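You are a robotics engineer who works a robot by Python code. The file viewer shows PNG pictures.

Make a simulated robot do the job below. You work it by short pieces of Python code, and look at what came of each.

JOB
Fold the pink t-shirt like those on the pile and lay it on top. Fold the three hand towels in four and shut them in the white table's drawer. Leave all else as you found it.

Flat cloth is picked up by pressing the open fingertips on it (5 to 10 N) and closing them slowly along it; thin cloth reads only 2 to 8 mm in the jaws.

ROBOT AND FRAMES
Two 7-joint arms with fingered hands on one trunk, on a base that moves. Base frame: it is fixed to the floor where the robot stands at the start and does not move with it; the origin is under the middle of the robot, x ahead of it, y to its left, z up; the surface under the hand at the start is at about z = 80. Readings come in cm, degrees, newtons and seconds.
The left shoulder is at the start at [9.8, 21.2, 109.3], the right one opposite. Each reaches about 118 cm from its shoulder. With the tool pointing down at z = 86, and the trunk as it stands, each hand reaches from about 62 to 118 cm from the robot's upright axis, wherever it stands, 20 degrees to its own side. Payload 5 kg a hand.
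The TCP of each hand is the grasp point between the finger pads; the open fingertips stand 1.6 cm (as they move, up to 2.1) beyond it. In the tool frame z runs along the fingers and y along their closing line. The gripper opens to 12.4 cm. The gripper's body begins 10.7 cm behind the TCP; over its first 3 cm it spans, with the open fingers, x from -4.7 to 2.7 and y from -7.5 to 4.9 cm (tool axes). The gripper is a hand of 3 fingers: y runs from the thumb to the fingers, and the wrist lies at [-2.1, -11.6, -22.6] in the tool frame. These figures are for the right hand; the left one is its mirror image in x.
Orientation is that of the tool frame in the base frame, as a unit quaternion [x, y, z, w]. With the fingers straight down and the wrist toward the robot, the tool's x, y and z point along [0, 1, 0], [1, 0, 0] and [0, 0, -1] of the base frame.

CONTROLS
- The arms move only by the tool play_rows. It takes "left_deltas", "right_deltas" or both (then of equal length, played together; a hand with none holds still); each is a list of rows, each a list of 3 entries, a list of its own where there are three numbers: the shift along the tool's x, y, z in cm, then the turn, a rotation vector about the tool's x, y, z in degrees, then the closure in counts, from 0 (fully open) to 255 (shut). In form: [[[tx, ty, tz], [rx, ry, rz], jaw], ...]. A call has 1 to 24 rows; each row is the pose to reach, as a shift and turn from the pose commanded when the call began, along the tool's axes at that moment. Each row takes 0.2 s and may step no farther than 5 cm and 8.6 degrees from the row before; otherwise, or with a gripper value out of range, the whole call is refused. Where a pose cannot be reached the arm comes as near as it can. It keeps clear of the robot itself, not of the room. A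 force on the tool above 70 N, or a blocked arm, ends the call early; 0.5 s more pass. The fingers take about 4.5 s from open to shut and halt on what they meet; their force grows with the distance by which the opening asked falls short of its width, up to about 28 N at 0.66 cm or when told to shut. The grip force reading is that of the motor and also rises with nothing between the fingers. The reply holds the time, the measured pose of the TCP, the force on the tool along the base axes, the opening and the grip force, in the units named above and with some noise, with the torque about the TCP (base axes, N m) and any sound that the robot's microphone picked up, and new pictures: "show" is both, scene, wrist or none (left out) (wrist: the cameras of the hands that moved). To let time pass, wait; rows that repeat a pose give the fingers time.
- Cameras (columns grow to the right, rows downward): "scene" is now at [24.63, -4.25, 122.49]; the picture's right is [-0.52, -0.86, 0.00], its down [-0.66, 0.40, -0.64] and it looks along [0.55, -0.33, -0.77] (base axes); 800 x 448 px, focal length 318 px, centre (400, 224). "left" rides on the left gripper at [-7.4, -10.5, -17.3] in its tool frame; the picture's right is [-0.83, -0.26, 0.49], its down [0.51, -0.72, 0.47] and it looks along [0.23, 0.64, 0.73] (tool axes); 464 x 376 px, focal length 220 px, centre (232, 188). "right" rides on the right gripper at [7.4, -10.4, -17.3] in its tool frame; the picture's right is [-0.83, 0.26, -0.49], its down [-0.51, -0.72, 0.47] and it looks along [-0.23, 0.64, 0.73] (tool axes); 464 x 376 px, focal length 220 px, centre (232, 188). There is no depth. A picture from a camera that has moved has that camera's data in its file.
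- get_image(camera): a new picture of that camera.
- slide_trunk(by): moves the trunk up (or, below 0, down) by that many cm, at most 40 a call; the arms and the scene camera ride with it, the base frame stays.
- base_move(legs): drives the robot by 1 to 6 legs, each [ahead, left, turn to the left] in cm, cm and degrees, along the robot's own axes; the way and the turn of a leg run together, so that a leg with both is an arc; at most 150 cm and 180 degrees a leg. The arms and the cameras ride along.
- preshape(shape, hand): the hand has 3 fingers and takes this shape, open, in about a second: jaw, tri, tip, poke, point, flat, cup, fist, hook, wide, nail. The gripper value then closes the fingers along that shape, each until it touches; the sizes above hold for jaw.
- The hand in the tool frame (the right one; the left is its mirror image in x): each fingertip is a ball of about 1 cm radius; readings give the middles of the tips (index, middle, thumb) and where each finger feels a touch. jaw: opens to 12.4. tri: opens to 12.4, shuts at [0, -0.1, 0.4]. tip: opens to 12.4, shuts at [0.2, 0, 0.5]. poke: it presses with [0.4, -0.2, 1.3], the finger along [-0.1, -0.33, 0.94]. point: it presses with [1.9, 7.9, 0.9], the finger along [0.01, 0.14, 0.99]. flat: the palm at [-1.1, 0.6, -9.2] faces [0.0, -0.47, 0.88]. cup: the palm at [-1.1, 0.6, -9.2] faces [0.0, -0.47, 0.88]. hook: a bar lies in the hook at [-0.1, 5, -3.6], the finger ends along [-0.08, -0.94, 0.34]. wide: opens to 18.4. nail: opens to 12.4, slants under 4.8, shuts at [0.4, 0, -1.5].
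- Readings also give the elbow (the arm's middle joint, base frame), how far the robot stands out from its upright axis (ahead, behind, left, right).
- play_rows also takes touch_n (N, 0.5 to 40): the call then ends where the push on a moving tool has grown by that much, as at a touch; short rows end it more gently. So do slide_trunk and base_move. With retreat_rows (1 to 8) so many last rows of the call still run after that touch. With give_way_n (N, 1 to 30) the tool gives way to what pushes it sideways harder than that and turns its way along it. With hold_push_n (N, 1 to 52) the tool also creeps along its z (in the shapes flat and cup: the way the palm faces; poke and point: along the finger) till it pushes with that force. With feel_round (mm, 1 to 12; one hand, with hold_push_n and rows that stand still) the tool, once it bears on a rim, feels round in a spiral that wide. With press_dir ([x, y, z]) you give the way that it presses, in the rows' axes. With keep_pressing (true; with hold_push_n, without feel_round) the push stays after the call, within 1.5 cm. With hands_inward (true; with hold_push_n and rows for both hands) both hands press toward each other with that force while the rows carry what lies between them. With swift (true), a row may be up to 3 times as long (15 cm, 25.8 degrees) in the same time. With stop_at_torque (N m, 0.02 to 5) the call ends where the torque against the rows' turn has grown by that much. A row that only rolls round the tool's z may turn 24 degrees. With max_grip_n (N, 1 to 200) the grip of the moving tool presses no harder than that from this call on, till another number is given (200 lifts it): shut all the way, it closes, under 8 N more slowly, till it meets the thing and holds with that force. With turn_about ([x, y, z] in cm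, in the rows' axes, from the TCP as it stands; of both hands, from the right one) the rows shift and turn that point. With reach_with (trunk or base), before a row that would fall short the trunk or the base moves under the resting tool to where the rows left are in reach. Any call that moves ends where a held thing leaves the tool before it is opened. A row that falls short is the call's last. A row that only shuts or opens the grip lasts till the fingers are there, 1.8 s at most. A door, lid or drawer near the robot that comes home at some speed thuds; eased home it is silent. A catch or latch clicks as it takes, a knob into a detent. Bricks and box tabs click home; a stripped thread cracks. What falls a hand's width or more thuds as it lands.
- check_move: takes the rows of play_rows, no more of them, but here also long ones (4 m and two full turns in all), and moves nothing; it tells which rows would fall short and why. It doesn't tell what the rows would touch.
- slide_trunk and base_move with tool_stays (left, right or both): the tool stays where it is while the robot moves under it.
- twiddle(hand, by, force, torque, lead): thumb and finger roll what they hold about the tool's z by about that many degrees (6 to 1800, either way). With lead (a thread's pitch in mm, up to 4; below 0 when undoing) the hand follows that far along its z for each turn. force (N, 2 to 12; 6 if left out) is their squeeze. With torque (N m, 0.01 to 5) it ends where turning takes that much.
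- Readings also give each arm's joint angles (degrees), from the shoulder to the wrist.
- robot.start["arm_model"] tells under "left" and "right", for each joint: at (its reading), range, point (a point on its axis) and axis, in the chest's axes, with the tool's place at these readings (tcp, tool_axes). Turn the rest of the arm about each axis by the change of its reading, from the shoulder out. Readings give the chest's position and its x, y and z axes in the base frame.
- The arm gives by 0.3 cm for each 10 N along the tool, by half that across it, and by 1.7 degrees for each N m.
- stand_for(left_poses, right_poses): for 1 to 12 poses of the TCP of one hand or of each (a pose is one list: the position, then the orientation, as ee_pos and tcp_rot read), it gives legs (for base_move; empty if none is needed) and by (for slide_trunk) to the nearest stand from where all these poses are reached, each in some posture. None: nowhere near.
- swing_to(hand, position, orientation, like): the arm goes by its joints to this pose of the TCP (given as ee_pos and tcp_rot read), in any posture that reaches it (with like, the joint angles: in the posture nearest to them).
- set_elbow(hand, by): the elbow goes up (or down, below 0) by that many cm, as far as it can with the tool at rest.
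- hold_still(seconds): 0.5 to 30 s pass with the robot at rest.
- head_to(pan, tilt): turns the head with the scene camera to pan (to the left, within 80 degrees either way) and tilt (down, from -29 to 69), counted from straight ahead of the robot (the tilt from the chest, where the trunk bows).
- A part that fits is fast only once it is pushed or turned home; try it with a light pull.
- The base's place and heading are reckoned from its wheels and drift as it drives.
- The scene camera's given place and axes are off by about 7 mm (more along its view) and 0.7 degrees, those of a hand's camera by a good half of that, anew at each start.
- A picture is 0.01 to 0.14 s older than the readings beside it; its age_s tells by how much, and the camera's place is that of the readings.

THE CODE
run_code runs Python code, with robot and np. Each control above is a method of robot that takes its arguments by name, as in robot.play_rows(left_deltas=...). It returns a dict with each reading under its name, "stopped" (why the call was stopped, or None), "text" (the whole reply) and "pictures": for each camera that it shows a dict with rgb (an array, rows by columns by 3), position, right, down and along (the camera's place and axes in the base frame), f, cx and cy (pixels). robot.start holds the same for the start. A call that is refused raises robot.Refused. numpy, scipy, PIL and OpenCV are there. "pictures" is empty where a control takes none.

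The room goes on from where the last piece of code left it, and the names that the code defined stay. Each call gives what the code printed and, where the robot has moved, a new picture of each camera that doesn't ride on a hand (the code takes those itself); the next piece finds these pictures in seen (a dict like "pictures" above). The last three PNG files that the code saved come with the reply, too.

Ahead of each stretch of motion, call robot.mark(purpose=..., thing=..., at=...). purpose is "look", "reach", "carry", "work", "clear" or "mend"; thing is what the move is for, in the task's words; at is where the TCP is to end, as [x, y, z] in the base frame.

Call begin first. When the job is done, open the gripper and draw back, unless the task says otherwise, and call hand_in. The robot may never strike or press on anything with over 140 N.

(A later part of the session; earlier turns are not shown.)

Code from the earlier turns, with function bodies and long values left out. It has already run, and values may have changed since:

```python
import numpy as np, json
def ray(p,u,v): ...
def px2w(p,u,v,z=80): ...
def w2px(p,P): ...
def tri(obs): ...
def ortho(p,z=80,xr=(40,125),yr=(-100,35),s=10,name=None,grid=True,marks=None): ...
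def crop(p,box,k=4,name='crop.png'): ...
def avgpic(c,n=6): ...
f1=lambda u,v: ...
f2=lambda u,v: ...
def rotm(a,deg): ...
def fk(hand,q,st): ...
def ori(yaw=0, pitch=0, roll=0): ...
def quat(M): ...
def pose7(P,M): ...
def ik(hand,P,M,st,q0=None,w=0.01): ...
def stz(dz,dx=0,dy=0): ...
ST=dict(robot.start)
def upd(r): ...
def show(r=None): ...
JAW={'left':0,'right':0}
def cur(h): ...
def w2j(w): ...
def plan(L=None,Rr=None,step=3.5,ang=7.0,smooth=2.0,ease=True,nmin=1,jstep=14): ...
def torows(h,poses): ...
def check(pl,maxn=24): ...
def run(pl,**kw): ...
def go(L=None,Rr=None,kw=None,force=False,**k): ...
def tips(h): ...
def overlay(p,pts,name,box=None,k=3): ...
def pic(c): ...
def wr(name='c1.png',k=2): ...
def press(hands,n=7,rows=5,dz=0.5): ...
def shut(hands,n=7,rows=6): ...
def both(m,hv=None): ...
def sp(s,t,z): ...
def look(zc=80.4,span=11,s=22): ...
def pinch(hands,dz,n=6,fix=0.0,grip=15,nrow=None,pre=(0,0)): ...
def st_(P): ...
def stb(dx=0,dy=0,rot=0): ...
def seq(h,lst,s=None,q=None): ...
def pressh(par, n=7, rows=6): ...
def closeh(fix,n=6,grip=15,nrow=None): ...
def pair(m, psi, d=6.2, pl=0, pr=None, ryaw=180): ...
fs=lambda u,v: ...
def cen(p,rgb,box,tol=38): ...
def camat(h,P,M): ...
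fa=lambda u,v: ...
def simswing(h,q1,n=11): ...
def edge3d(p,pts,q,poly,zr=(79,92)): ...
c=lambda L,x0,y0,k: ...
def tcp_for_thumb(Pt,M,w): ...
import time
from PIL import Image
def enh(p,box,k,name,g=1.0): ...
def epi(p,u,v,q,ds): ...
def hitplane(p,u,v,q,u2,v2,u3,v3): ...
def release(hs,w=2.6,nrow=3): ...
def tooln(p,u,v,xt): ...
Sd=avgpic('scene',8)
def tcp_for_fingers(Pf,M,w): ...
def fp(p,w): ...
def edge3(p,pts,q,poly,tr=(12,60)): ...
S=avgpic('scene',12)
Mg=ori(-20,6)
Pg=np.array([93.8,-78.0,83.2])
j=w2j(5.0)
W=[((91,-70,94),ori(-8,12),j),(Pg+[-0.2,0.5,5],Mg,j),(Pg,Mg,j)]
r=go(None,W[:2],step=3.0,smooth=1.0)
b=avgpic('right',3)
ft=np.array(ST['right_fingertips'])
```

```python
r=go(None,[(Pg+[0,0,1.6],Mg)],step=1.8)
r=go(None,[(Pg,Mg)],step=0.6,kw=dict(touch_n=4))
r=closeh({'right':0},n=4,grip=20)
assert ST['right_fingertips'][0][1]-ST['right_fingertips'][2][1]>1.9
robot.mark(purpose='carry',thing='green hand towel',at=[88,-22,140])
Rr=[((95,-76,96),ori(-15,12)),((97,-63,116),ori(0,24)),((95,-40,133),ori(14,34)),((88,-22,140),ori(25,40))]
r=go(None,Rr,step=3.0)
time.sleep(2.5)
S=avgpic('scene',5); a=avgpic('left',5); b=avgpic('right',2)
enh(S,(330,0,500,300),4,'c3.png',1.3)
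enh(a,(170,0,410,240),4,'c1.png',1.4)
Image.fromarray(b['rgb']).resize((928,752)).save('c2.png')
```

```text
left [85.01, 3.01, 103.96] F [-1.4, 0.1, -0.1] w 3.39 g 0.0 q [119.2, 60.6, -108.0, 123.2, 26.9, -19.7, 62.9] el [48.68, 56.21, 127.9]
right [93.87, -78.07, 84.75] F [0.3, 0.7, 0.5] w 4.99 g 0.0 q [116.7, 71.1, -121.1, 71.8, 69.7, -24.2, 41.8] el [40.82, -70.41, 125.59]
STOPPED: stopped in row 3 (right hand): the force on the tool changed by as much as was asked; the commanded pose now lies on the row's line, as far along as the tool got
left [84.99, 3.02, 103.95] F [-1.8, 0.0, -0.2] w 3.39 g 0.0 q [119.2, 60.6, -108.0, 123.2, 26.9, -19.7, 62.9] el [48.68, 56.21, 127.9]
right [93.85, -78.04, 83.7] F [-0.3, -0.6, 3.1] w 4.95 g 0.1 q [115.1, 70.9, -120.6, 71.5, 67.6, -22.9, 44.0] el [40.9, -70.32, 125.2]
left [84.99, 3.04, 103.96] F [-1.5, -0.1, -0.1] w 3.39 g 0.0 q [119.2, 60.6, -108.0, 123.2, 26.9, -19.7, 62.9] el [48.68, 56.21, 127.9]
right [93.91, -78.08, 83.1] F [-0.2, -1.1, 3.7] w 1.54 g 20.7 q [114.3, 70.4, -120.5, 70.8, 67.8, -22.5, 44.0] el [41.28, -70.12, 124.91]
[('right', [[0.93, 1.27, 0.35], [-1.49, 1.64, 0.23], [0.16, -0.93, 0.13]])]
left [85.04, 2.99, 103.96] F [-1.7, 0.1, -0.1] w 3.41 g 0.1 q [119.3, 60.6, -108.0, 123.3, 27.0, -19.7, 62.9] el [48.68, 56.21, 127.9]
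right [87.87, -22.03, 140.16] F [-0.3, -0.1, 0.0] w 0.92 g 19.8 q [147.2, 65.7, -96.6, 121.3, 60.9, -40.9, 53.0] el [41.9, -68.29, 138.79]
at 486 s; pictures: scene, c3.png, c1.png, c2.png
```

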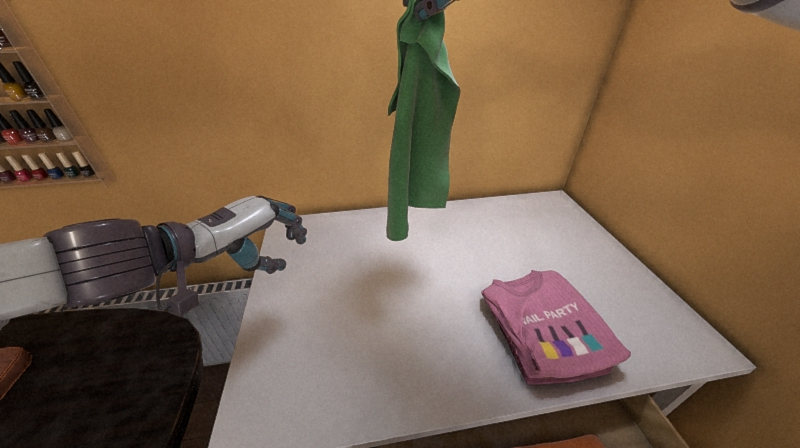

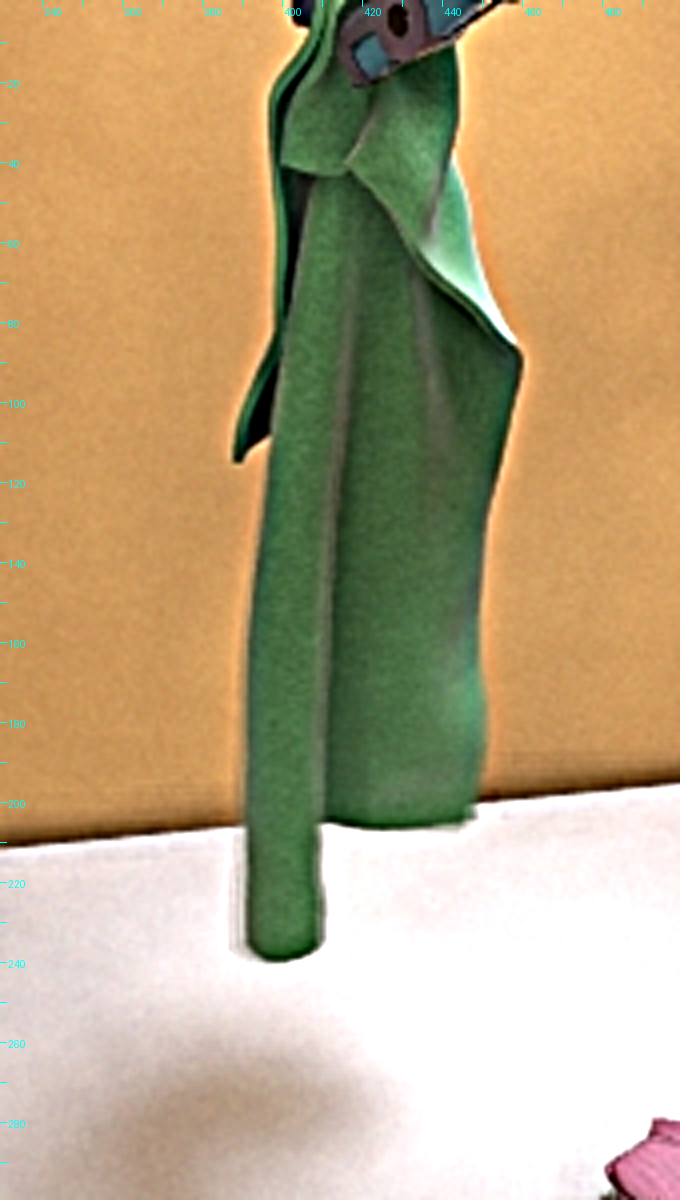

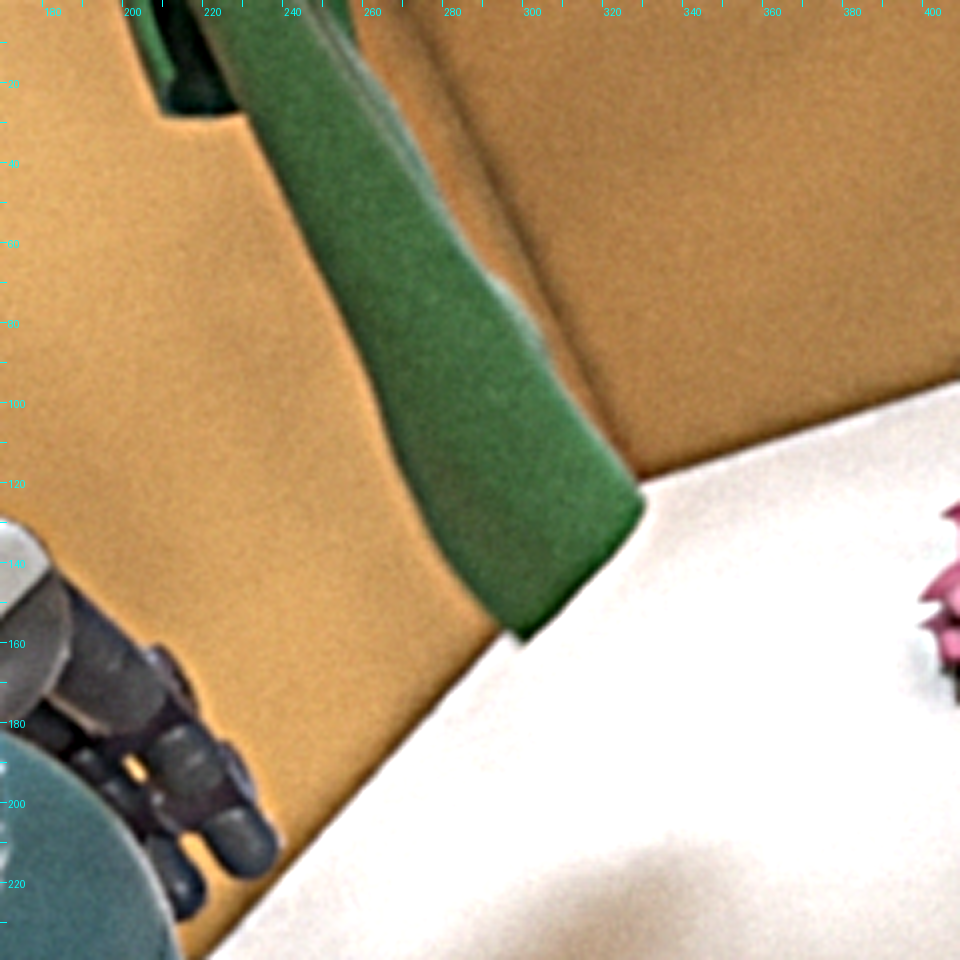

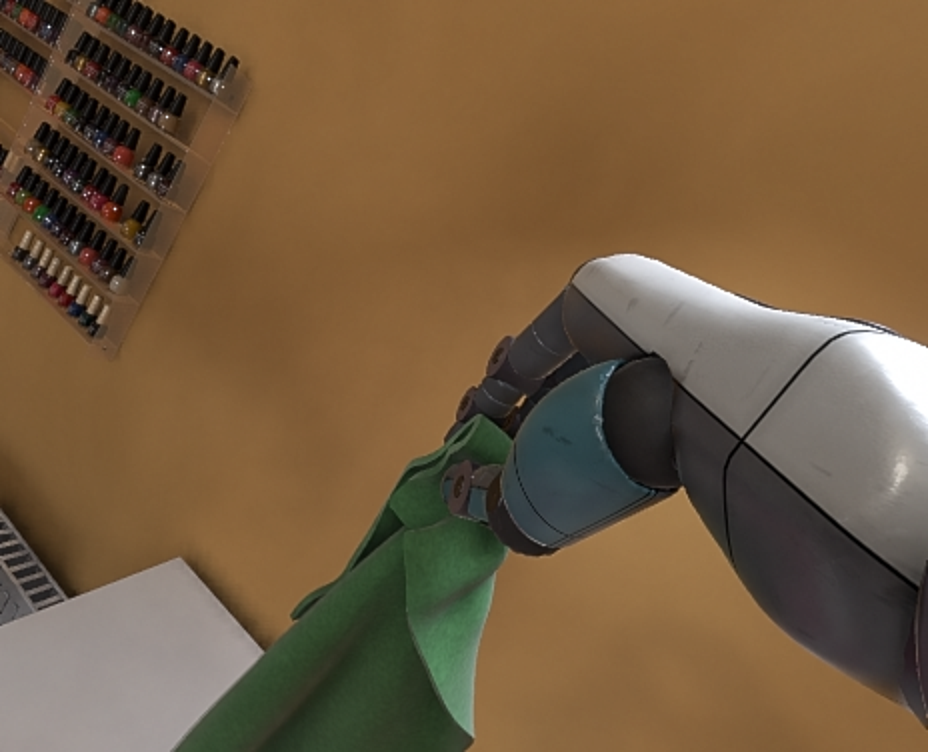

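```python
print(tri([(a,330,125),(S,401,239)])); print(tri([(a,211,27),(S,388,114)]))
epi(a,300,160,S,range(34,46,2)); epi(a,268,110,S,range(34,46,2))
for y in (85,95,105): print(y,check(plan(None,[((88,-22,141),ori(y,42))],ang=5))[1][:120])
```

```text
(array([ 83.33926113, -18.1317819 , 103.18633129]), [np.float64(0.34454767230254035), np.float64(0.34454767230255134)])
(array([ 93.5589376 , -18.47539715, 123.70866453]), [np.float64(0.11651814500974476), np.float64(0.1165181450097314)])
34 [ 87.5 -14.  101.3] [376.1 234.8]
36 [ 88.7 -15.4 100.6] [382.  232.9]
38 [ 89.9 -16.8  99.8] [387.6 231.1]
40 [ 91.1 -18.2  99.1] [392.9 229.4]
42 [ 92.3 -19.7  98.4] [398.  227.8]
44 [ 93.5 -21.1  97.6] [402.8 226.2]
34 [ 89.2 -15.3 109.6] [379.1 195.5]
36 [ 90.5 -16.8 109.4] [385.4 192.1]
38 [ 91.8 -18.3 109.1] [391.5 188.9]
40 [ 93.1 -19.8 108.9] [397.2 185.8]
42 [ 94.4 -21.3 108.7] [402.8 182.9]
44 [ 95.7 -22.8 108.4] [408.1 180.1]
85 every row is in reach
right fingertips at the last pose, as now bent (base frame): [[87.2, -20.6, 141.6], [89.7, -21.0, 
95 every row is in reach
right fingertips at the last pose, as now bent (base frame): [[87.0, -20.7, 141.6], [89.5, -20.7, 
105 every row is in reach
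right fingertips at the last pose, as now bent (base frame): [[86.8, -20.9, 141.6], [89.2, -20.5,
at 487 s; pictures: scene
```

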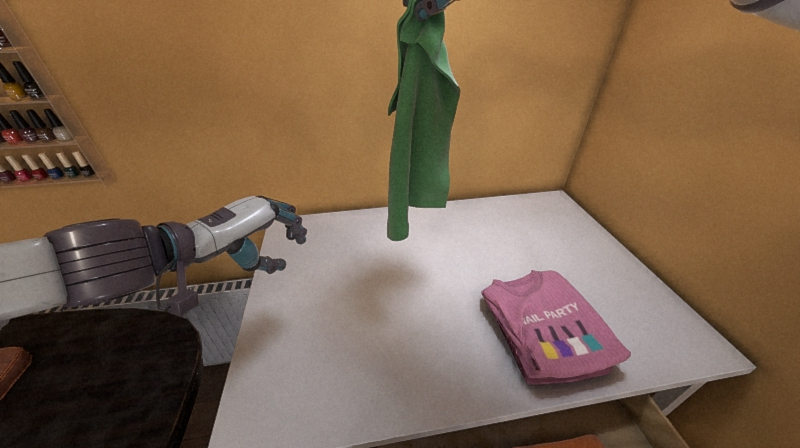

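```python
Rr=[((88,-22,141),ori(105,42))]
L=[((89,-4,103.5),ori(-22,0,-88),w2j(3.6))]
robot.mark(purpose='reach',thing='green hand towel',at=[85,-20,103])
r=go(L,Rr,ang=5); assert not r['stopped']
time.sleep(3)
S=avgpic('scene',5); a=avgpic('left',5)
enh(S,(330,90,480,280),6,'c3.png',1.4)
enh(a,(190,110,420,320),5,'c1.png',1.6)
```

```text
left [88.92, -3.99, 103.5] F [0.6, 0.7, -0.5] w 3.41 g 0.0 q [117.4, 42.5, -125.5, 91.9, 47.5, 40.6, 124.0] el [59.49, 46.39, 126.59]
right [88.05, -21.99, 141.0] F [0.0, 0.3, 0.7] w 0.79 g 19.9 q [108.4, 39.4, -45.0, 69.9, 145.3, -91.3, -53.8] el [60.92, -54.49, 125.19]
at 494 s; pictures: scene, c3.png, c1.png
```

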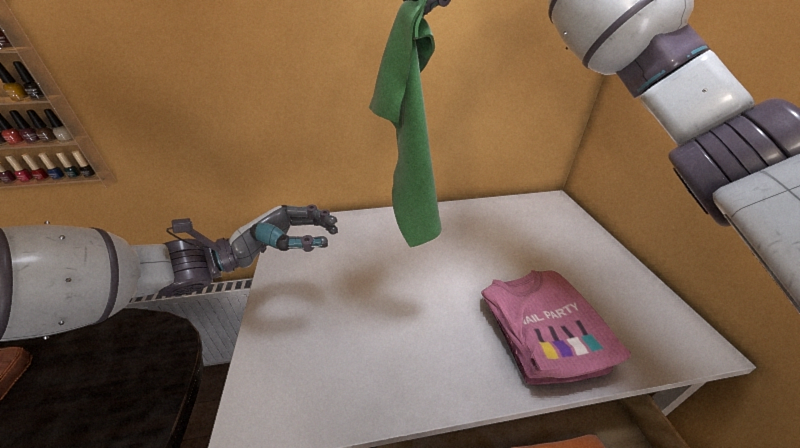

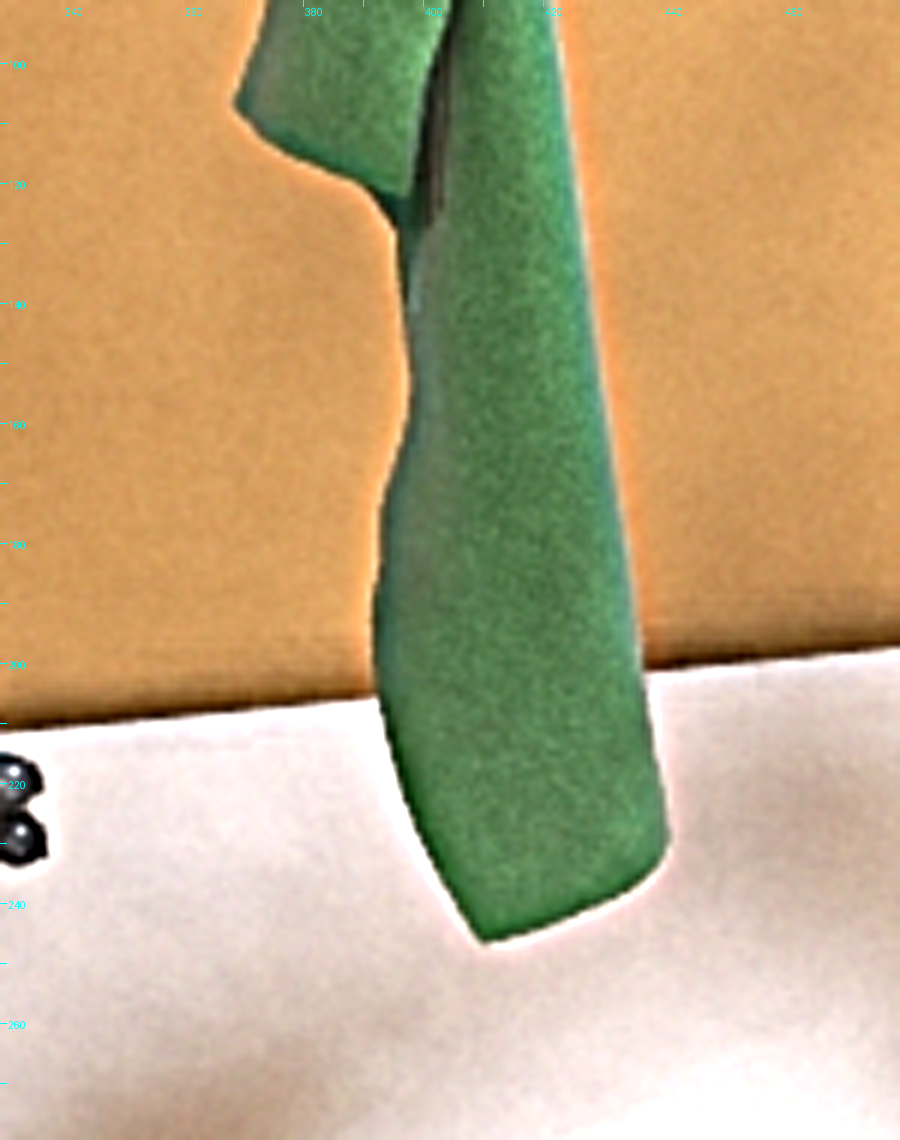

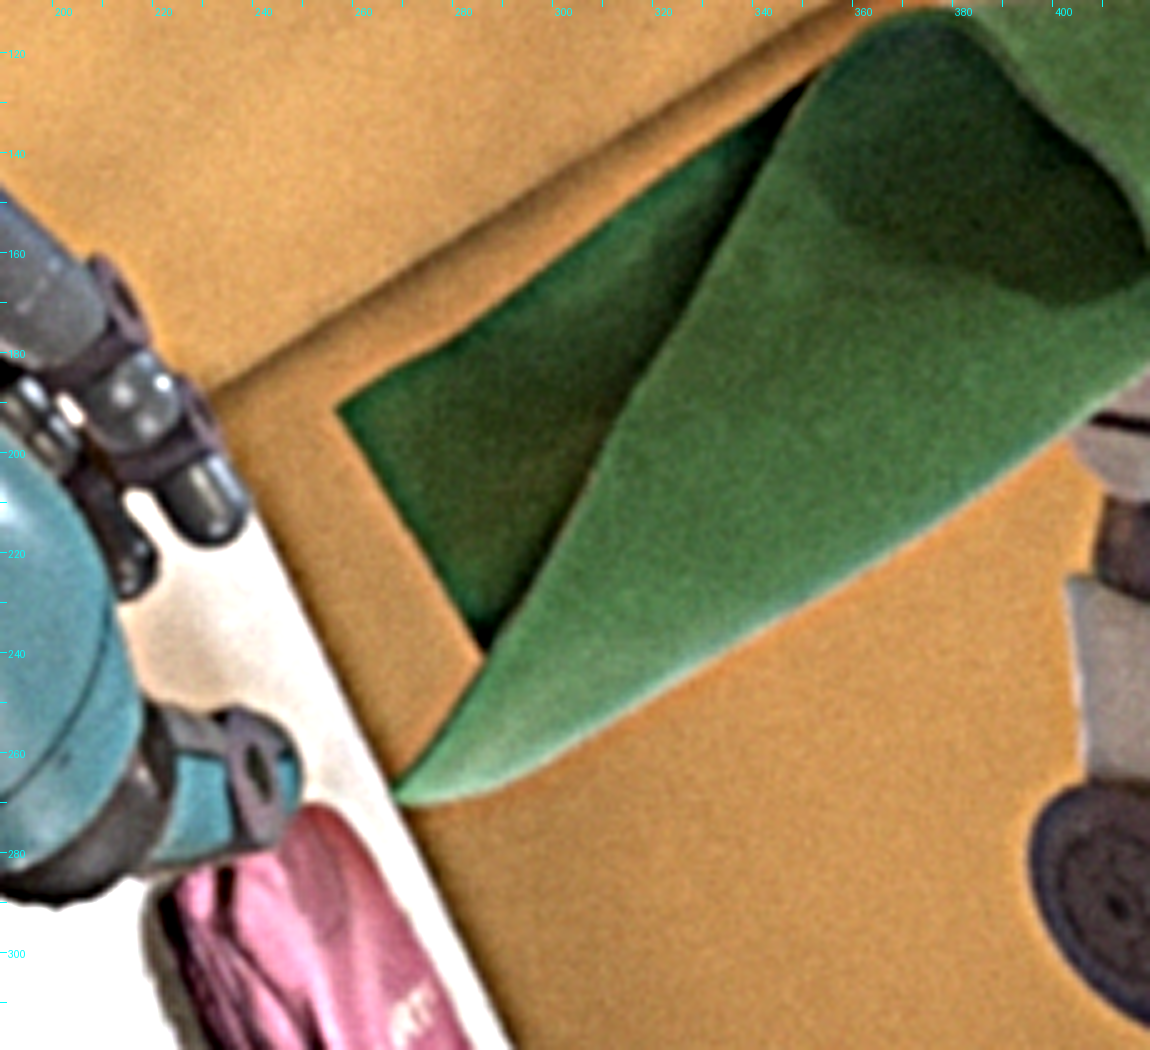

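```python
time.sleep(1)
S=avgpic('scene',3); a=avgpic('left',3)
enh(a,(240,190,340,290),9,'c1.png',1.6); enh(S,(380,190,450,260),11,'c3.png',1.4)
Kb,res=tri([(a,268,269),(S,410,246)]); print(Kb.round(1),res)
E1=edge3(a,[(278,255),(288,240),(301,217),(316,190)],S,[(410,246),(402,234),(396,220),(392.5,205),(392,190),(394,172)])
E2=edge3(a,[(278,270),(290,267)],S,[(410,246),(422,243),(435,238),(441,230)])
print(tri([(a,290,266),(S,435,238)]))
```

```text
[ 83.6 -20.2 100.4] [np.float64(0.06186597483005389), np.float64(0.06186597483004538)]
(278, 255) [ 84.8 -18.6 103.3] 0.1
(288, 240) [ 86.1 -17.8 105.9] 0.2
(301, 217) [ 88.  -17.7 109.2] 0.2
(316, 190) [ 90.4 -18.5 113.1] 0.2
(278, 270) [ 82.7 -22.  101.3] 0.1
(290, 267) [ 82.1 -24.8 102.7] 0.1
(array([ 82.15970298, -24.86042424, 102.71787317]), [np.float64(0.07255809416644529), np.float64(0.07255809416643311)])
at 494 s; pictures: c1.png, c3.png
```

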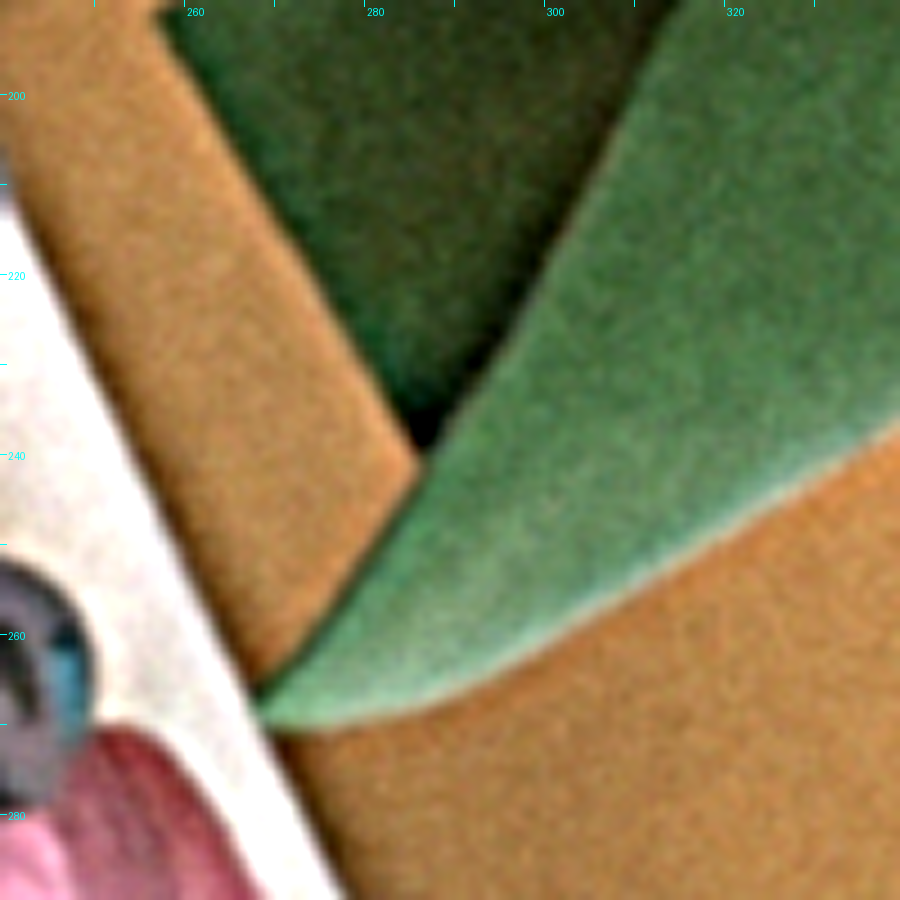

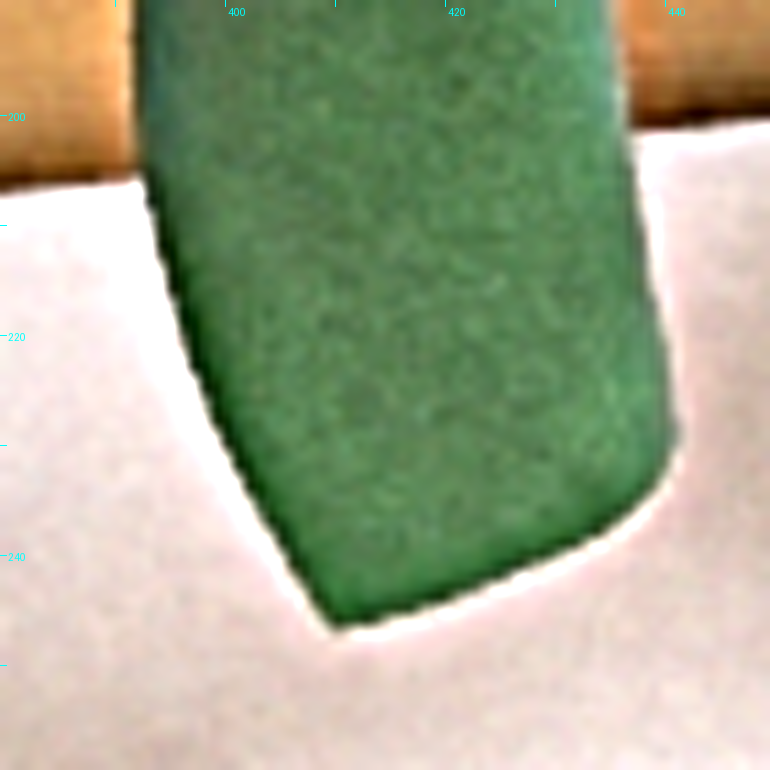

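```python
print(cur('left'),cur('right'),JAW)
```

```text
(array([ 88.92,  -3.99, 103.5 ]), array([[ 0.01157564,  0.92740301, -0.37388456],
       [ 0.03340184, -0.37405957, -0.92680297],
       [-0.99937497, -0.0017601 , -0.03530694]])) (array([ 88.05, -21.99, 141.  ]), array([[-0.96669724, -0.19188353, -0.16934332],
       [-0.25590731,  0.71749404,  0.64785318],
       [-0.00280953,  0.66961408, -0.74270391]])) {'left': 180.96774193548387, 'right': 255}
at 494 s; pictures: none, as the robot has not moved
```

```python
Kb=np.array([83.6,-20.2,100.4])
e1=np.array([86.1,-17.8,105.9])-Kb; e1/=np.linalg.norm(e1)
e2=np.array([82.1,-24.8,102.7])-Kb; e2/=np.linalg.norm(e2)
nn=np.cross(e1,e2); nn/=np.linalg.norm(nn); print(e1,e2,nn, np.degrees(np.arccos(e1@e2)))
Pg=Kb+2.5*e1+2.5*e2; print(Pg)
for a in [(-25,0,-100),(-25,0,-105),(-20,0,-105),(-20,0,-115)]:
    M=ori(*a); print(a,M.T.round(2).tolist(), (M[:,1]@nn).round(2))
Mg=ori(-25,0,-103)
pre=Pg-7*Mg[:,2]
print(pre)
seq('left',[(pre,Mg),(Pg,Mg)])
a=avgpic('left',4); s=avgpic('scene',4)
overlay(a,[Pg,Kb],'c1.png',None,2); overlay(s,[Pg,Kb],'c2.png',(250,50,600,400),3)
print(check(plan([(pre,Mg),(Pg,Mg)])))
```

```text
[0.38456988 0.36918708 0.84605373] [-0.27999502 -0.8586514   0.4293257 ] [ 0.88664222 -0.40275766 -0.22727039] 93.52293310141252
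[ 83.86143713 -21.4236608  103.58844857]
(-25, 0, -100) [[-0.07, -0.16, -0.98], [0.91, -0.42, 0.0], [-0.42, -0.89, 0.17]] 0.97
(-25, 0, -105) [[-0.11, -0.23, -0.97], [0.91, -0.42, 0.0], [-0.41, -0.88, 0.26]] 0.97
(-20, 0, -105) [[-0.09, -0.24, -0.97], [0.94, -0.34, 0.0], [-0.33, -0.91, 0.26]] 0.97
(-20, 0, -115) [[-0.14, -0.4, -0.91], [0.94, -0.34, 0.0], [-0.31, -0.85, 0.42]] 0.97
[ 86.74394322 -15.24210656 102.01379119]
  left [ 87. -15. 102.] [ 105.   33. -117.   88.   57.   45.  119.] err 0.0 el [ 63.  39. 118.]
  left [ 84. -21. 104.] [ 104.   30. -113.   93.   62.   39.  112.] err 0.0 el [ 64.  37. 117.]
(7, 'every row is in reach\nleft fingertips at the last pose, as now bent (base frame): [[86.2, -22.8, 104.6], [86.0, -23.3, 102.2], [81.1, -20.5, 103.7]]')
at 494 s; pictures: scene, c1.png, c2.png
```

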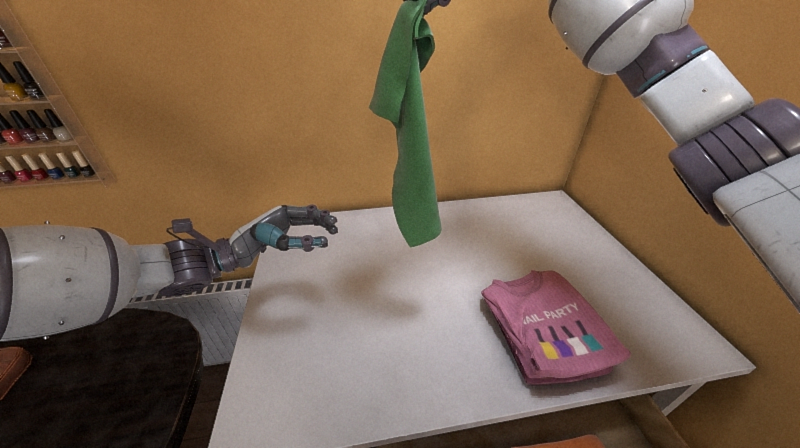

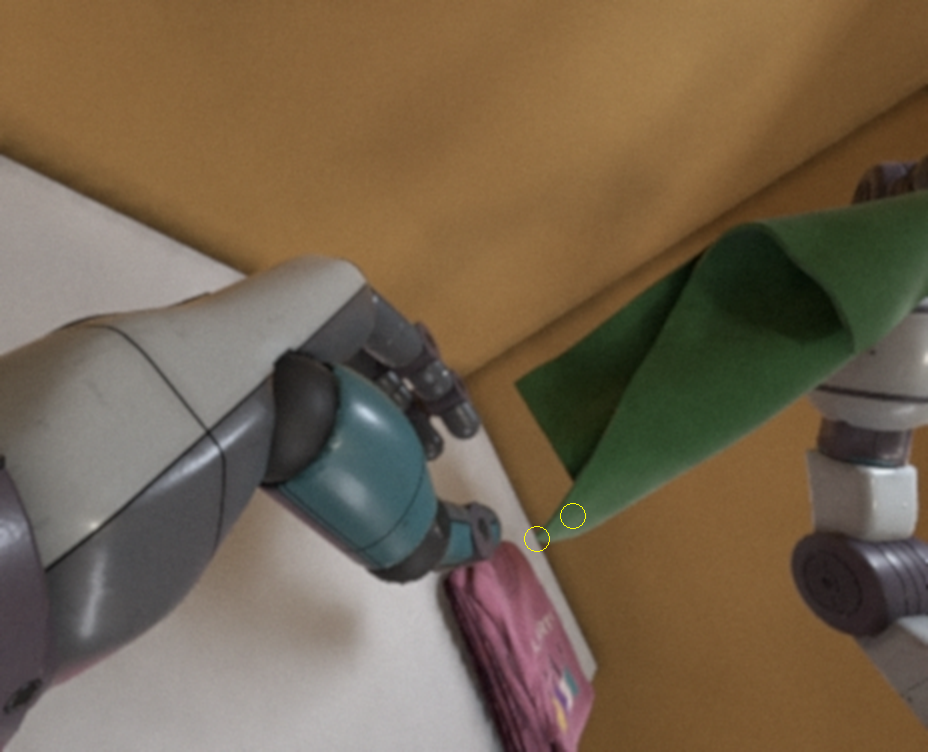

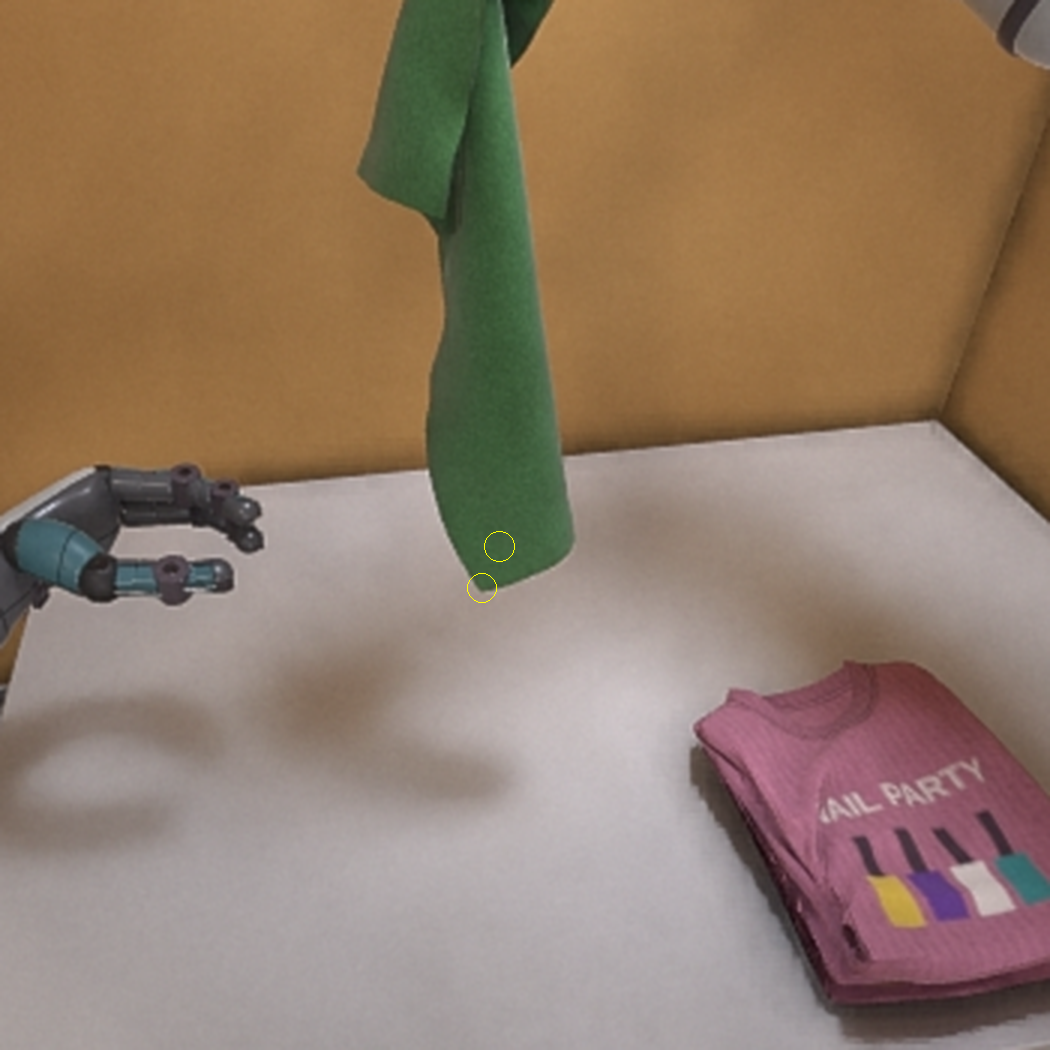

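```python
robot.mark(purpose='reach',thing='green hand towel',at=Pg.round(1).tolist())
r=go([(pre,Mg,w2j(3.8))],step=3)
import time; time.sleep(0.5)
a=avgpic('left',4); s=avgpic('scene',4)
overlay(a,[Pg,Kb]+list(tips('left')),'c1.png',(130,100,400,370),3); overlay(s,[Pg,Kb]+list(tips('left')),'c2.png',(300,150,500,300),5)
```

```text
left [86.82, -15.24, 102.11] F [0.6, 0.5, -0.5] w 3.59 g 0.1 q [105.1, 32.8, -116.4, 88.1, 56.8, 45.3, 119.3] el [63.3, 39.51, 118.41]
right [88.06, -21.97, 140.97] F [0.1, 0.5, 1.3] w 0.81 g 19.9 q [108.3, 39.5, -45.0, 69.9, 145.3, -91.2, -53.8] el [60.92, -54.49, 125.19]
at 496 s; pictures: scene, c1.png, c2.png
```

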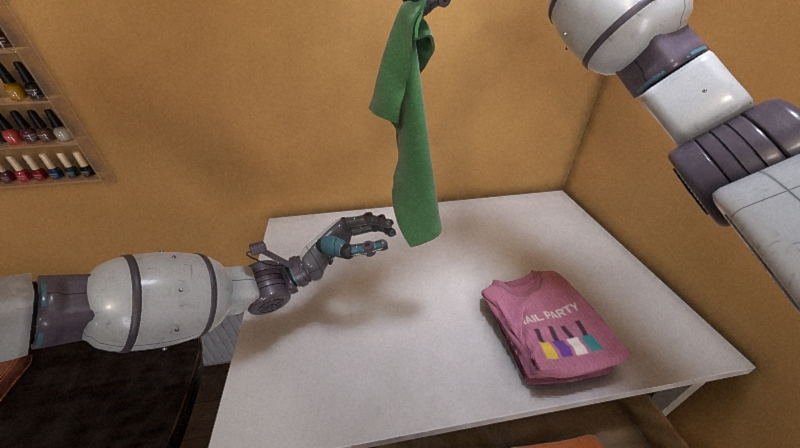

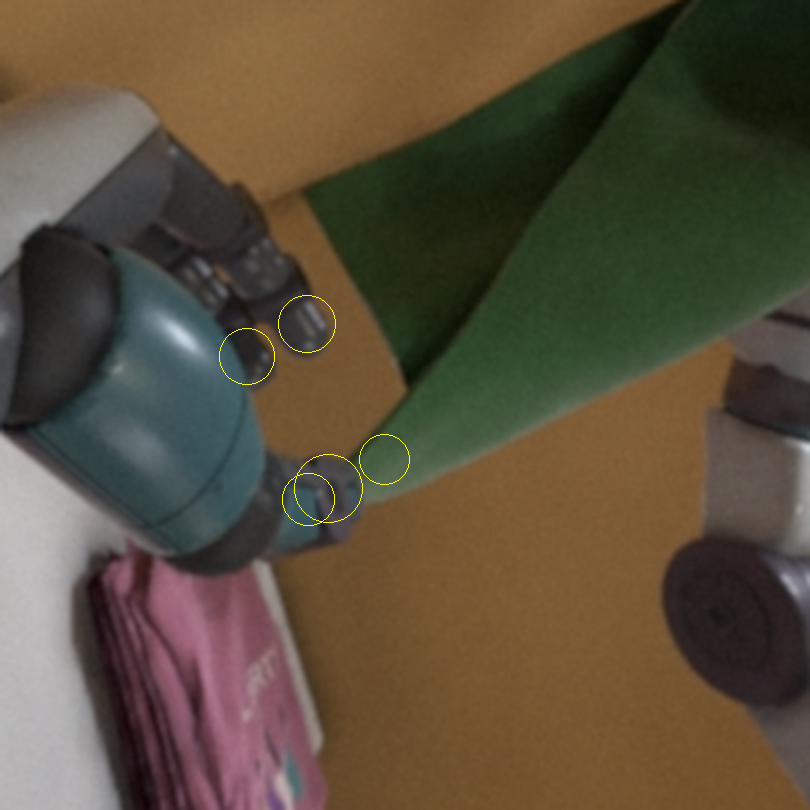

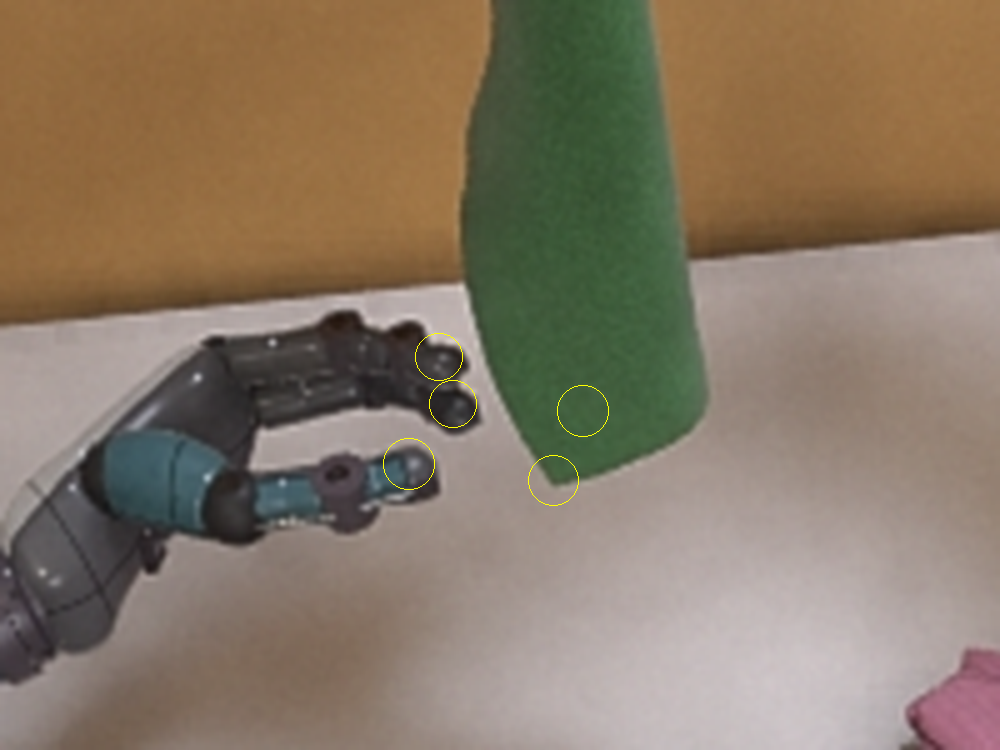

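```python
r=go([(Pg-0.2*Mg[:,2],Mg)],step=1.8)
a=avgpic('left',2); overlay(a,list(tips('left')),'c1.png',(130,100,400,370),3)
r=closeh({'left':0},n=0,grip=20)
a=avgpic('left',3); s=avgpic('scene',3)
enh(a,(130,100,400,370),3,'c2.png',1.2); enh(s,(300,150,500,300),5,'c3.png',1.2)
```

```text
left [83.92, -21.26, 103.53] F [0.8, 0.5, -0.2] w 3.59 g 0.0 q [102.7, 30.6, -111.5, 92.6, 60.8, 38.2, 113.2] el [63.88, 37.79, 116.88]
right [88.07, -22.0, 140.97] F [0.0, 0.3, 1.1] w 0.81 g 20.1 q [108.3, 39.5, -45.0, 69.9, 145.3, -91.2, -53.8] el [60.92, -54.49, 125.19]
left [83.91, -21.23, 103.49] F [0.7, 0.5, -0.2] w 0.4 g 19.5 q [102.7, 30.7, -111.5, 92.7, 60.8, 38.1, 113.1] el [63.89, 37.8, 116.8]
right [88.07, -22.01, 140.96] F [-0.1, 0.4, 1.3] w 0.79 g 20.1 q [108.3, 39.5, -45.0, 69.9, 145.3, -91.2, -53.8] el [60.92, -54.6, 125.2]
[('left', [[-0.97, 1.14, 0.55], [1.51, 0.69, 0.31], [-0.08, -0.75, 0.15]])]
at 501 s; pictures: scene, c1.png, c2.png, c3.png
```

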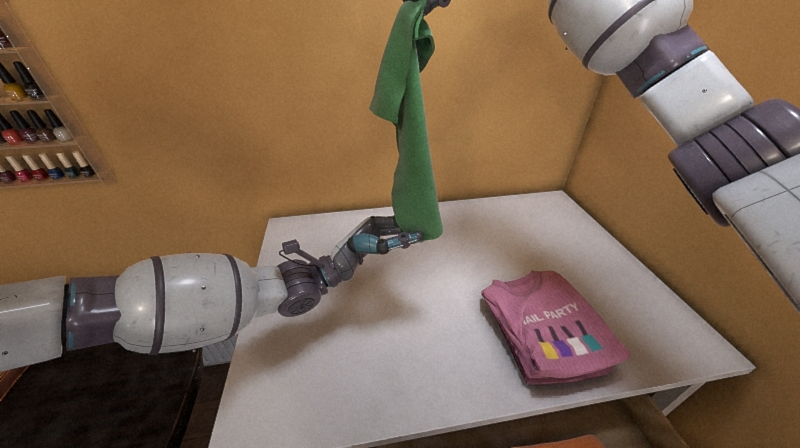

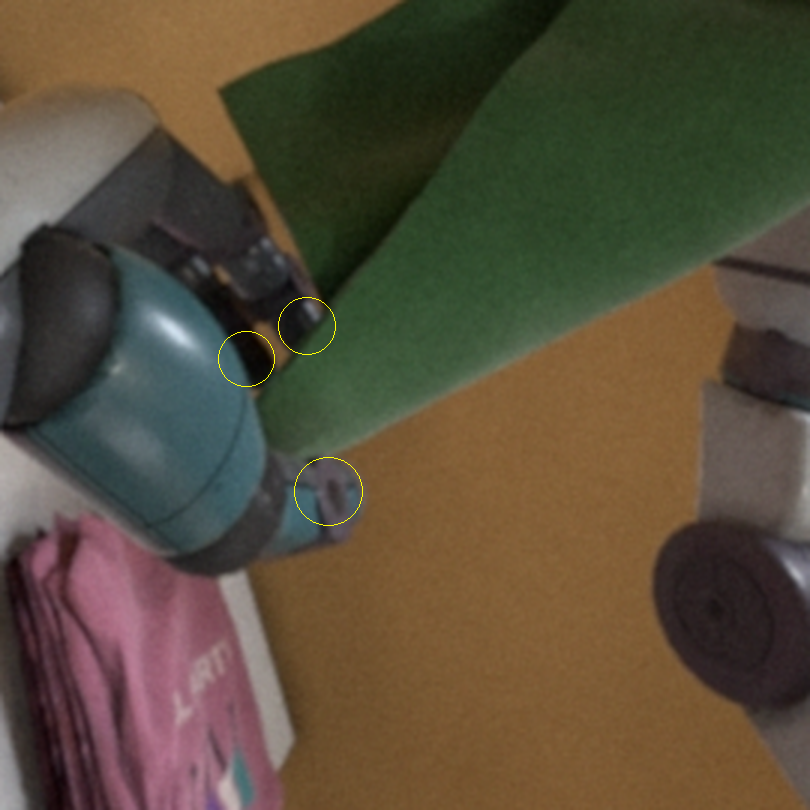

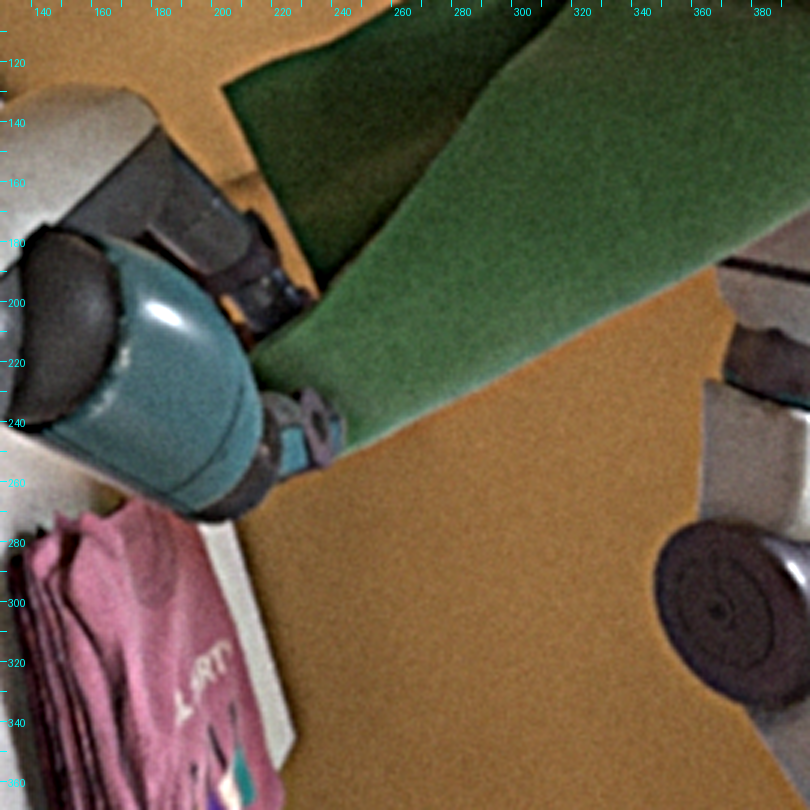

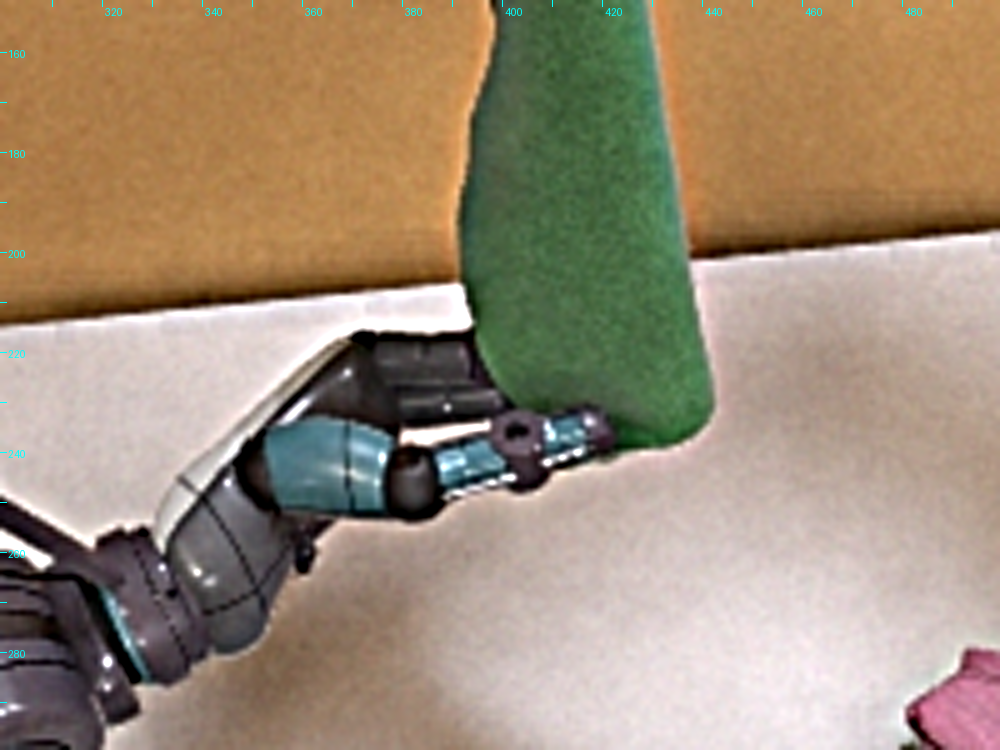

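```python
L=[((85,-13,108),ori(-18,0,-95)),((86,-6,115),ori(-10,3,-80)),((87,-1,125),ori(-10,18,-40)),((88,2,138),ori(-5,35))]
Rr=[((89,-25,137),ori(92,38)),((90,-26,132),ori(75,32)),((91,-23,124),ori(55,22)),((91,-13,115),ori(35,15))]
pl=plan(L,Rr,step=3.5,ang=7.5)
print(check(pl))
seq('left',[(p[0],p[1]) for p in pl['left'][::2]])
seq('right',[(p[0],p[1]) for p in pl['right'][::2]])
print([round(np.linalg.norm(a[0]-b[0]),1) for a,b in zip(pl['left'],pl['right'])])
print([ (j['range']) for j in robot.start['arm_model']['left']['joints']] if 'joints' in robot.start['arm_model']['left'] else robot.start['arm_model']['left'])
```

```text
(19, 'every row is in reach\nleft fingertips at the last pose, as now bent (base frame): [[89.0, 1.1, 138.2], [88.8, 3.5, 138.1], [87.3, 2.0, 137.3]]\nright fingertips at the last pose, as now bent (base frame): [[91.6, -11.4, 114.9], [92.7, -13.7, 115.1], [90.0, -13.1, 114.6]]')
  left [ 84. -20. 104.] [ 104.   33. -111.   95.   61.   36.  112.] err 0.0 el [ 63.  39. 118.]
  left [ 85. -14. 108.] [ 108.   41. -111.  102.   63.   29.  109.] err 0.0 el [ 60.  45. 121.]
  left [ 86.  -9. 112.] [ 114.   49. -109.  109.   64.   17.  105.] err 0.0 el [ 56.  50. 125.]
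  left [ 86.  -5. 116.] [ 121.   55. -109.  114.   62.    5.  103.] err 0.0 el [ 53.  53. 129.]
  left [ 86.  -4. 120.] [ 133.   55. -114.  116.   61.   -4.   99.] err 0.0 el [ 51.  54. 135.]
  left [ 87.  -2. 123.] [ 144.   55. -118.  118.   63.  -14.   93.] err 0.0 el [ 49.  54. 140.]
  left [ 87.  -1. 127.] [ 151.   54. -118.  121.   60.  -26.   92.] err 0.0 el [ 48.  53. 144.]
  left [ 87.   0. 131.] [ 157.   51. -117.  123.   55.  -40.   94.] err 0.0 el [ 48.  51. 148.]
  left [ 88.   1. 135.] [ 163.   46. -118.  123.   53.  -53.   94.] err 0.0 el [ 47.  48. 153.]
  left [ 88.   2. 138.] [ 167.   41. -119.  123.   52.  -61.   92.] err 0.0 el [ 47.  46. 156.]
  right [ 88. -23. 140.] [108.  41. -45.  71. 144. -90. -53.] err 0.0 el [ 60. -56. 125.]
  right [ 89. -25. 137.] [105.  46. -46.  77. 140. -83. -51.] err 0.0 el [ 57. -59. 124.]
  right [ 90. -26. 134.] [103.  52. -48.  85. 133. -73. -46.] err 0.0 el [ 54. -62. 123.]
  right [ 90. -26. 131.] [103.  56. -51.  92. 125. -65. -39.] err 0.0 el [ 51. -64. 123.]
  right [ 90. -25. 128.] [103.  58. -54.  97. 118. -60. -30.] err 0.0 el [ 50. -65. 123.]
  right [ 91. -24. 126.] [104.  59. -57. 101. 108. -56. -20.] err 0.0 el [ 50. -65. 124.]
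  right [ 91. -22. 123.] [105.  58. -61. 106.  97. -53.  -7.] err 0.0 el [ 50. -65. 124.]
  right [ 91. -19. 120.] [105.  56. -64. 109.  85. -53.   7.] err 0.0 el [ 51. -64. 123.]
  right [ 91. -15. 117.] [104.  53. -66. 112.  72. -56.  21.] err 0.0 el [ 54. -62. 123.]
  right [ 91. -13. 115.] [104.  50. -68. 114.  64. -59.  31.] err 0.0 el [ 55. -61. 122.]
[np.float64(36.3), np.float64(33.9), np.float64(31.9), np.float64(29.9), np.float64(27.9), np.float64(26.6), np.float64(25.3), np.float64(24.0), np.float64(23.0), np.float64(22.4), np.float64(22.1), np.float64(22.1), np.float64(21.8), np.float64(21.6), np.float64(22.0), np.float64(23.1), np.float64(24.6), np.float64(26.5), np.float64(27.6)]
{'at': [81.08, 16.37, -37.1, 115.92, 19.32, -111.82, 43.94], 'range': [[-66.0, 170.0], [-23.0, 147.0], [-147.0, 147.0], [2.0, 144.0], [-164.0, 164.0], [-115.0, 115.0], [-172.0, 172.0]], 'point': [[2.0, 12.79, 0.0], [2.0, 21.17, 0.0], [15.6, 25.22, -2.14], [48.39, 32.58, -4.38], [49.76, 23.48, 6.93], [45.2, 4.15, 29.45], [50.45, 4.18, 27.81]], 'axis': [[0.0, -1.0, 0.0], [0.1551, 0.0, 0.9879], [-0.9479, -0.2819, 0.1488], [0.1286, -0.7653, -0.6307], [0.1521, 0.6437, -0.75], [-0.2028, -0.7224, -0.6611], [-0.9546, -0.0047, 0.298]], 'slides': [False, False, False, False, False, False, False], 'tcp': [67.76, 2.12, 17.89], 'tool_axes': [[-0.0055, 1.0, -0.0018], [0.8124, 0.0055, 0.583], [0.583, 0.0018, -0.8124]]}
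at 501 s; pictures: scene
```

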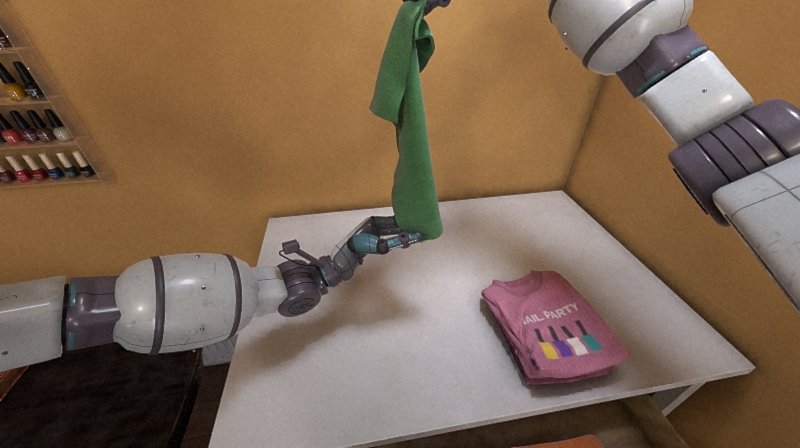

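```python
robot.mark(purpose='work',thing='green hand towel',at=[88,2,138])
r=go(L,Rr,step=3.5,ang=7.5)
```

```text
left [87.93, 2.04, 137.89] F [-0.3, 0.3, -1.0] w 0.35 g 20.2 q [151.1, 45.8, -100.2, 123.2, 48.9, -71.3, 83.4] el [51.49, 48.0, 147.7]
right [90.98, -13.02, 115.01] F [0.1, 0.3, 0.5] w 0.73 g 19.9 q [106.4, 50.5, -70.9, 113.8, 64.7, -57.7, 31.9] el [55.21, -60.88, 123.3]
at 506 s; pictures: scene
```

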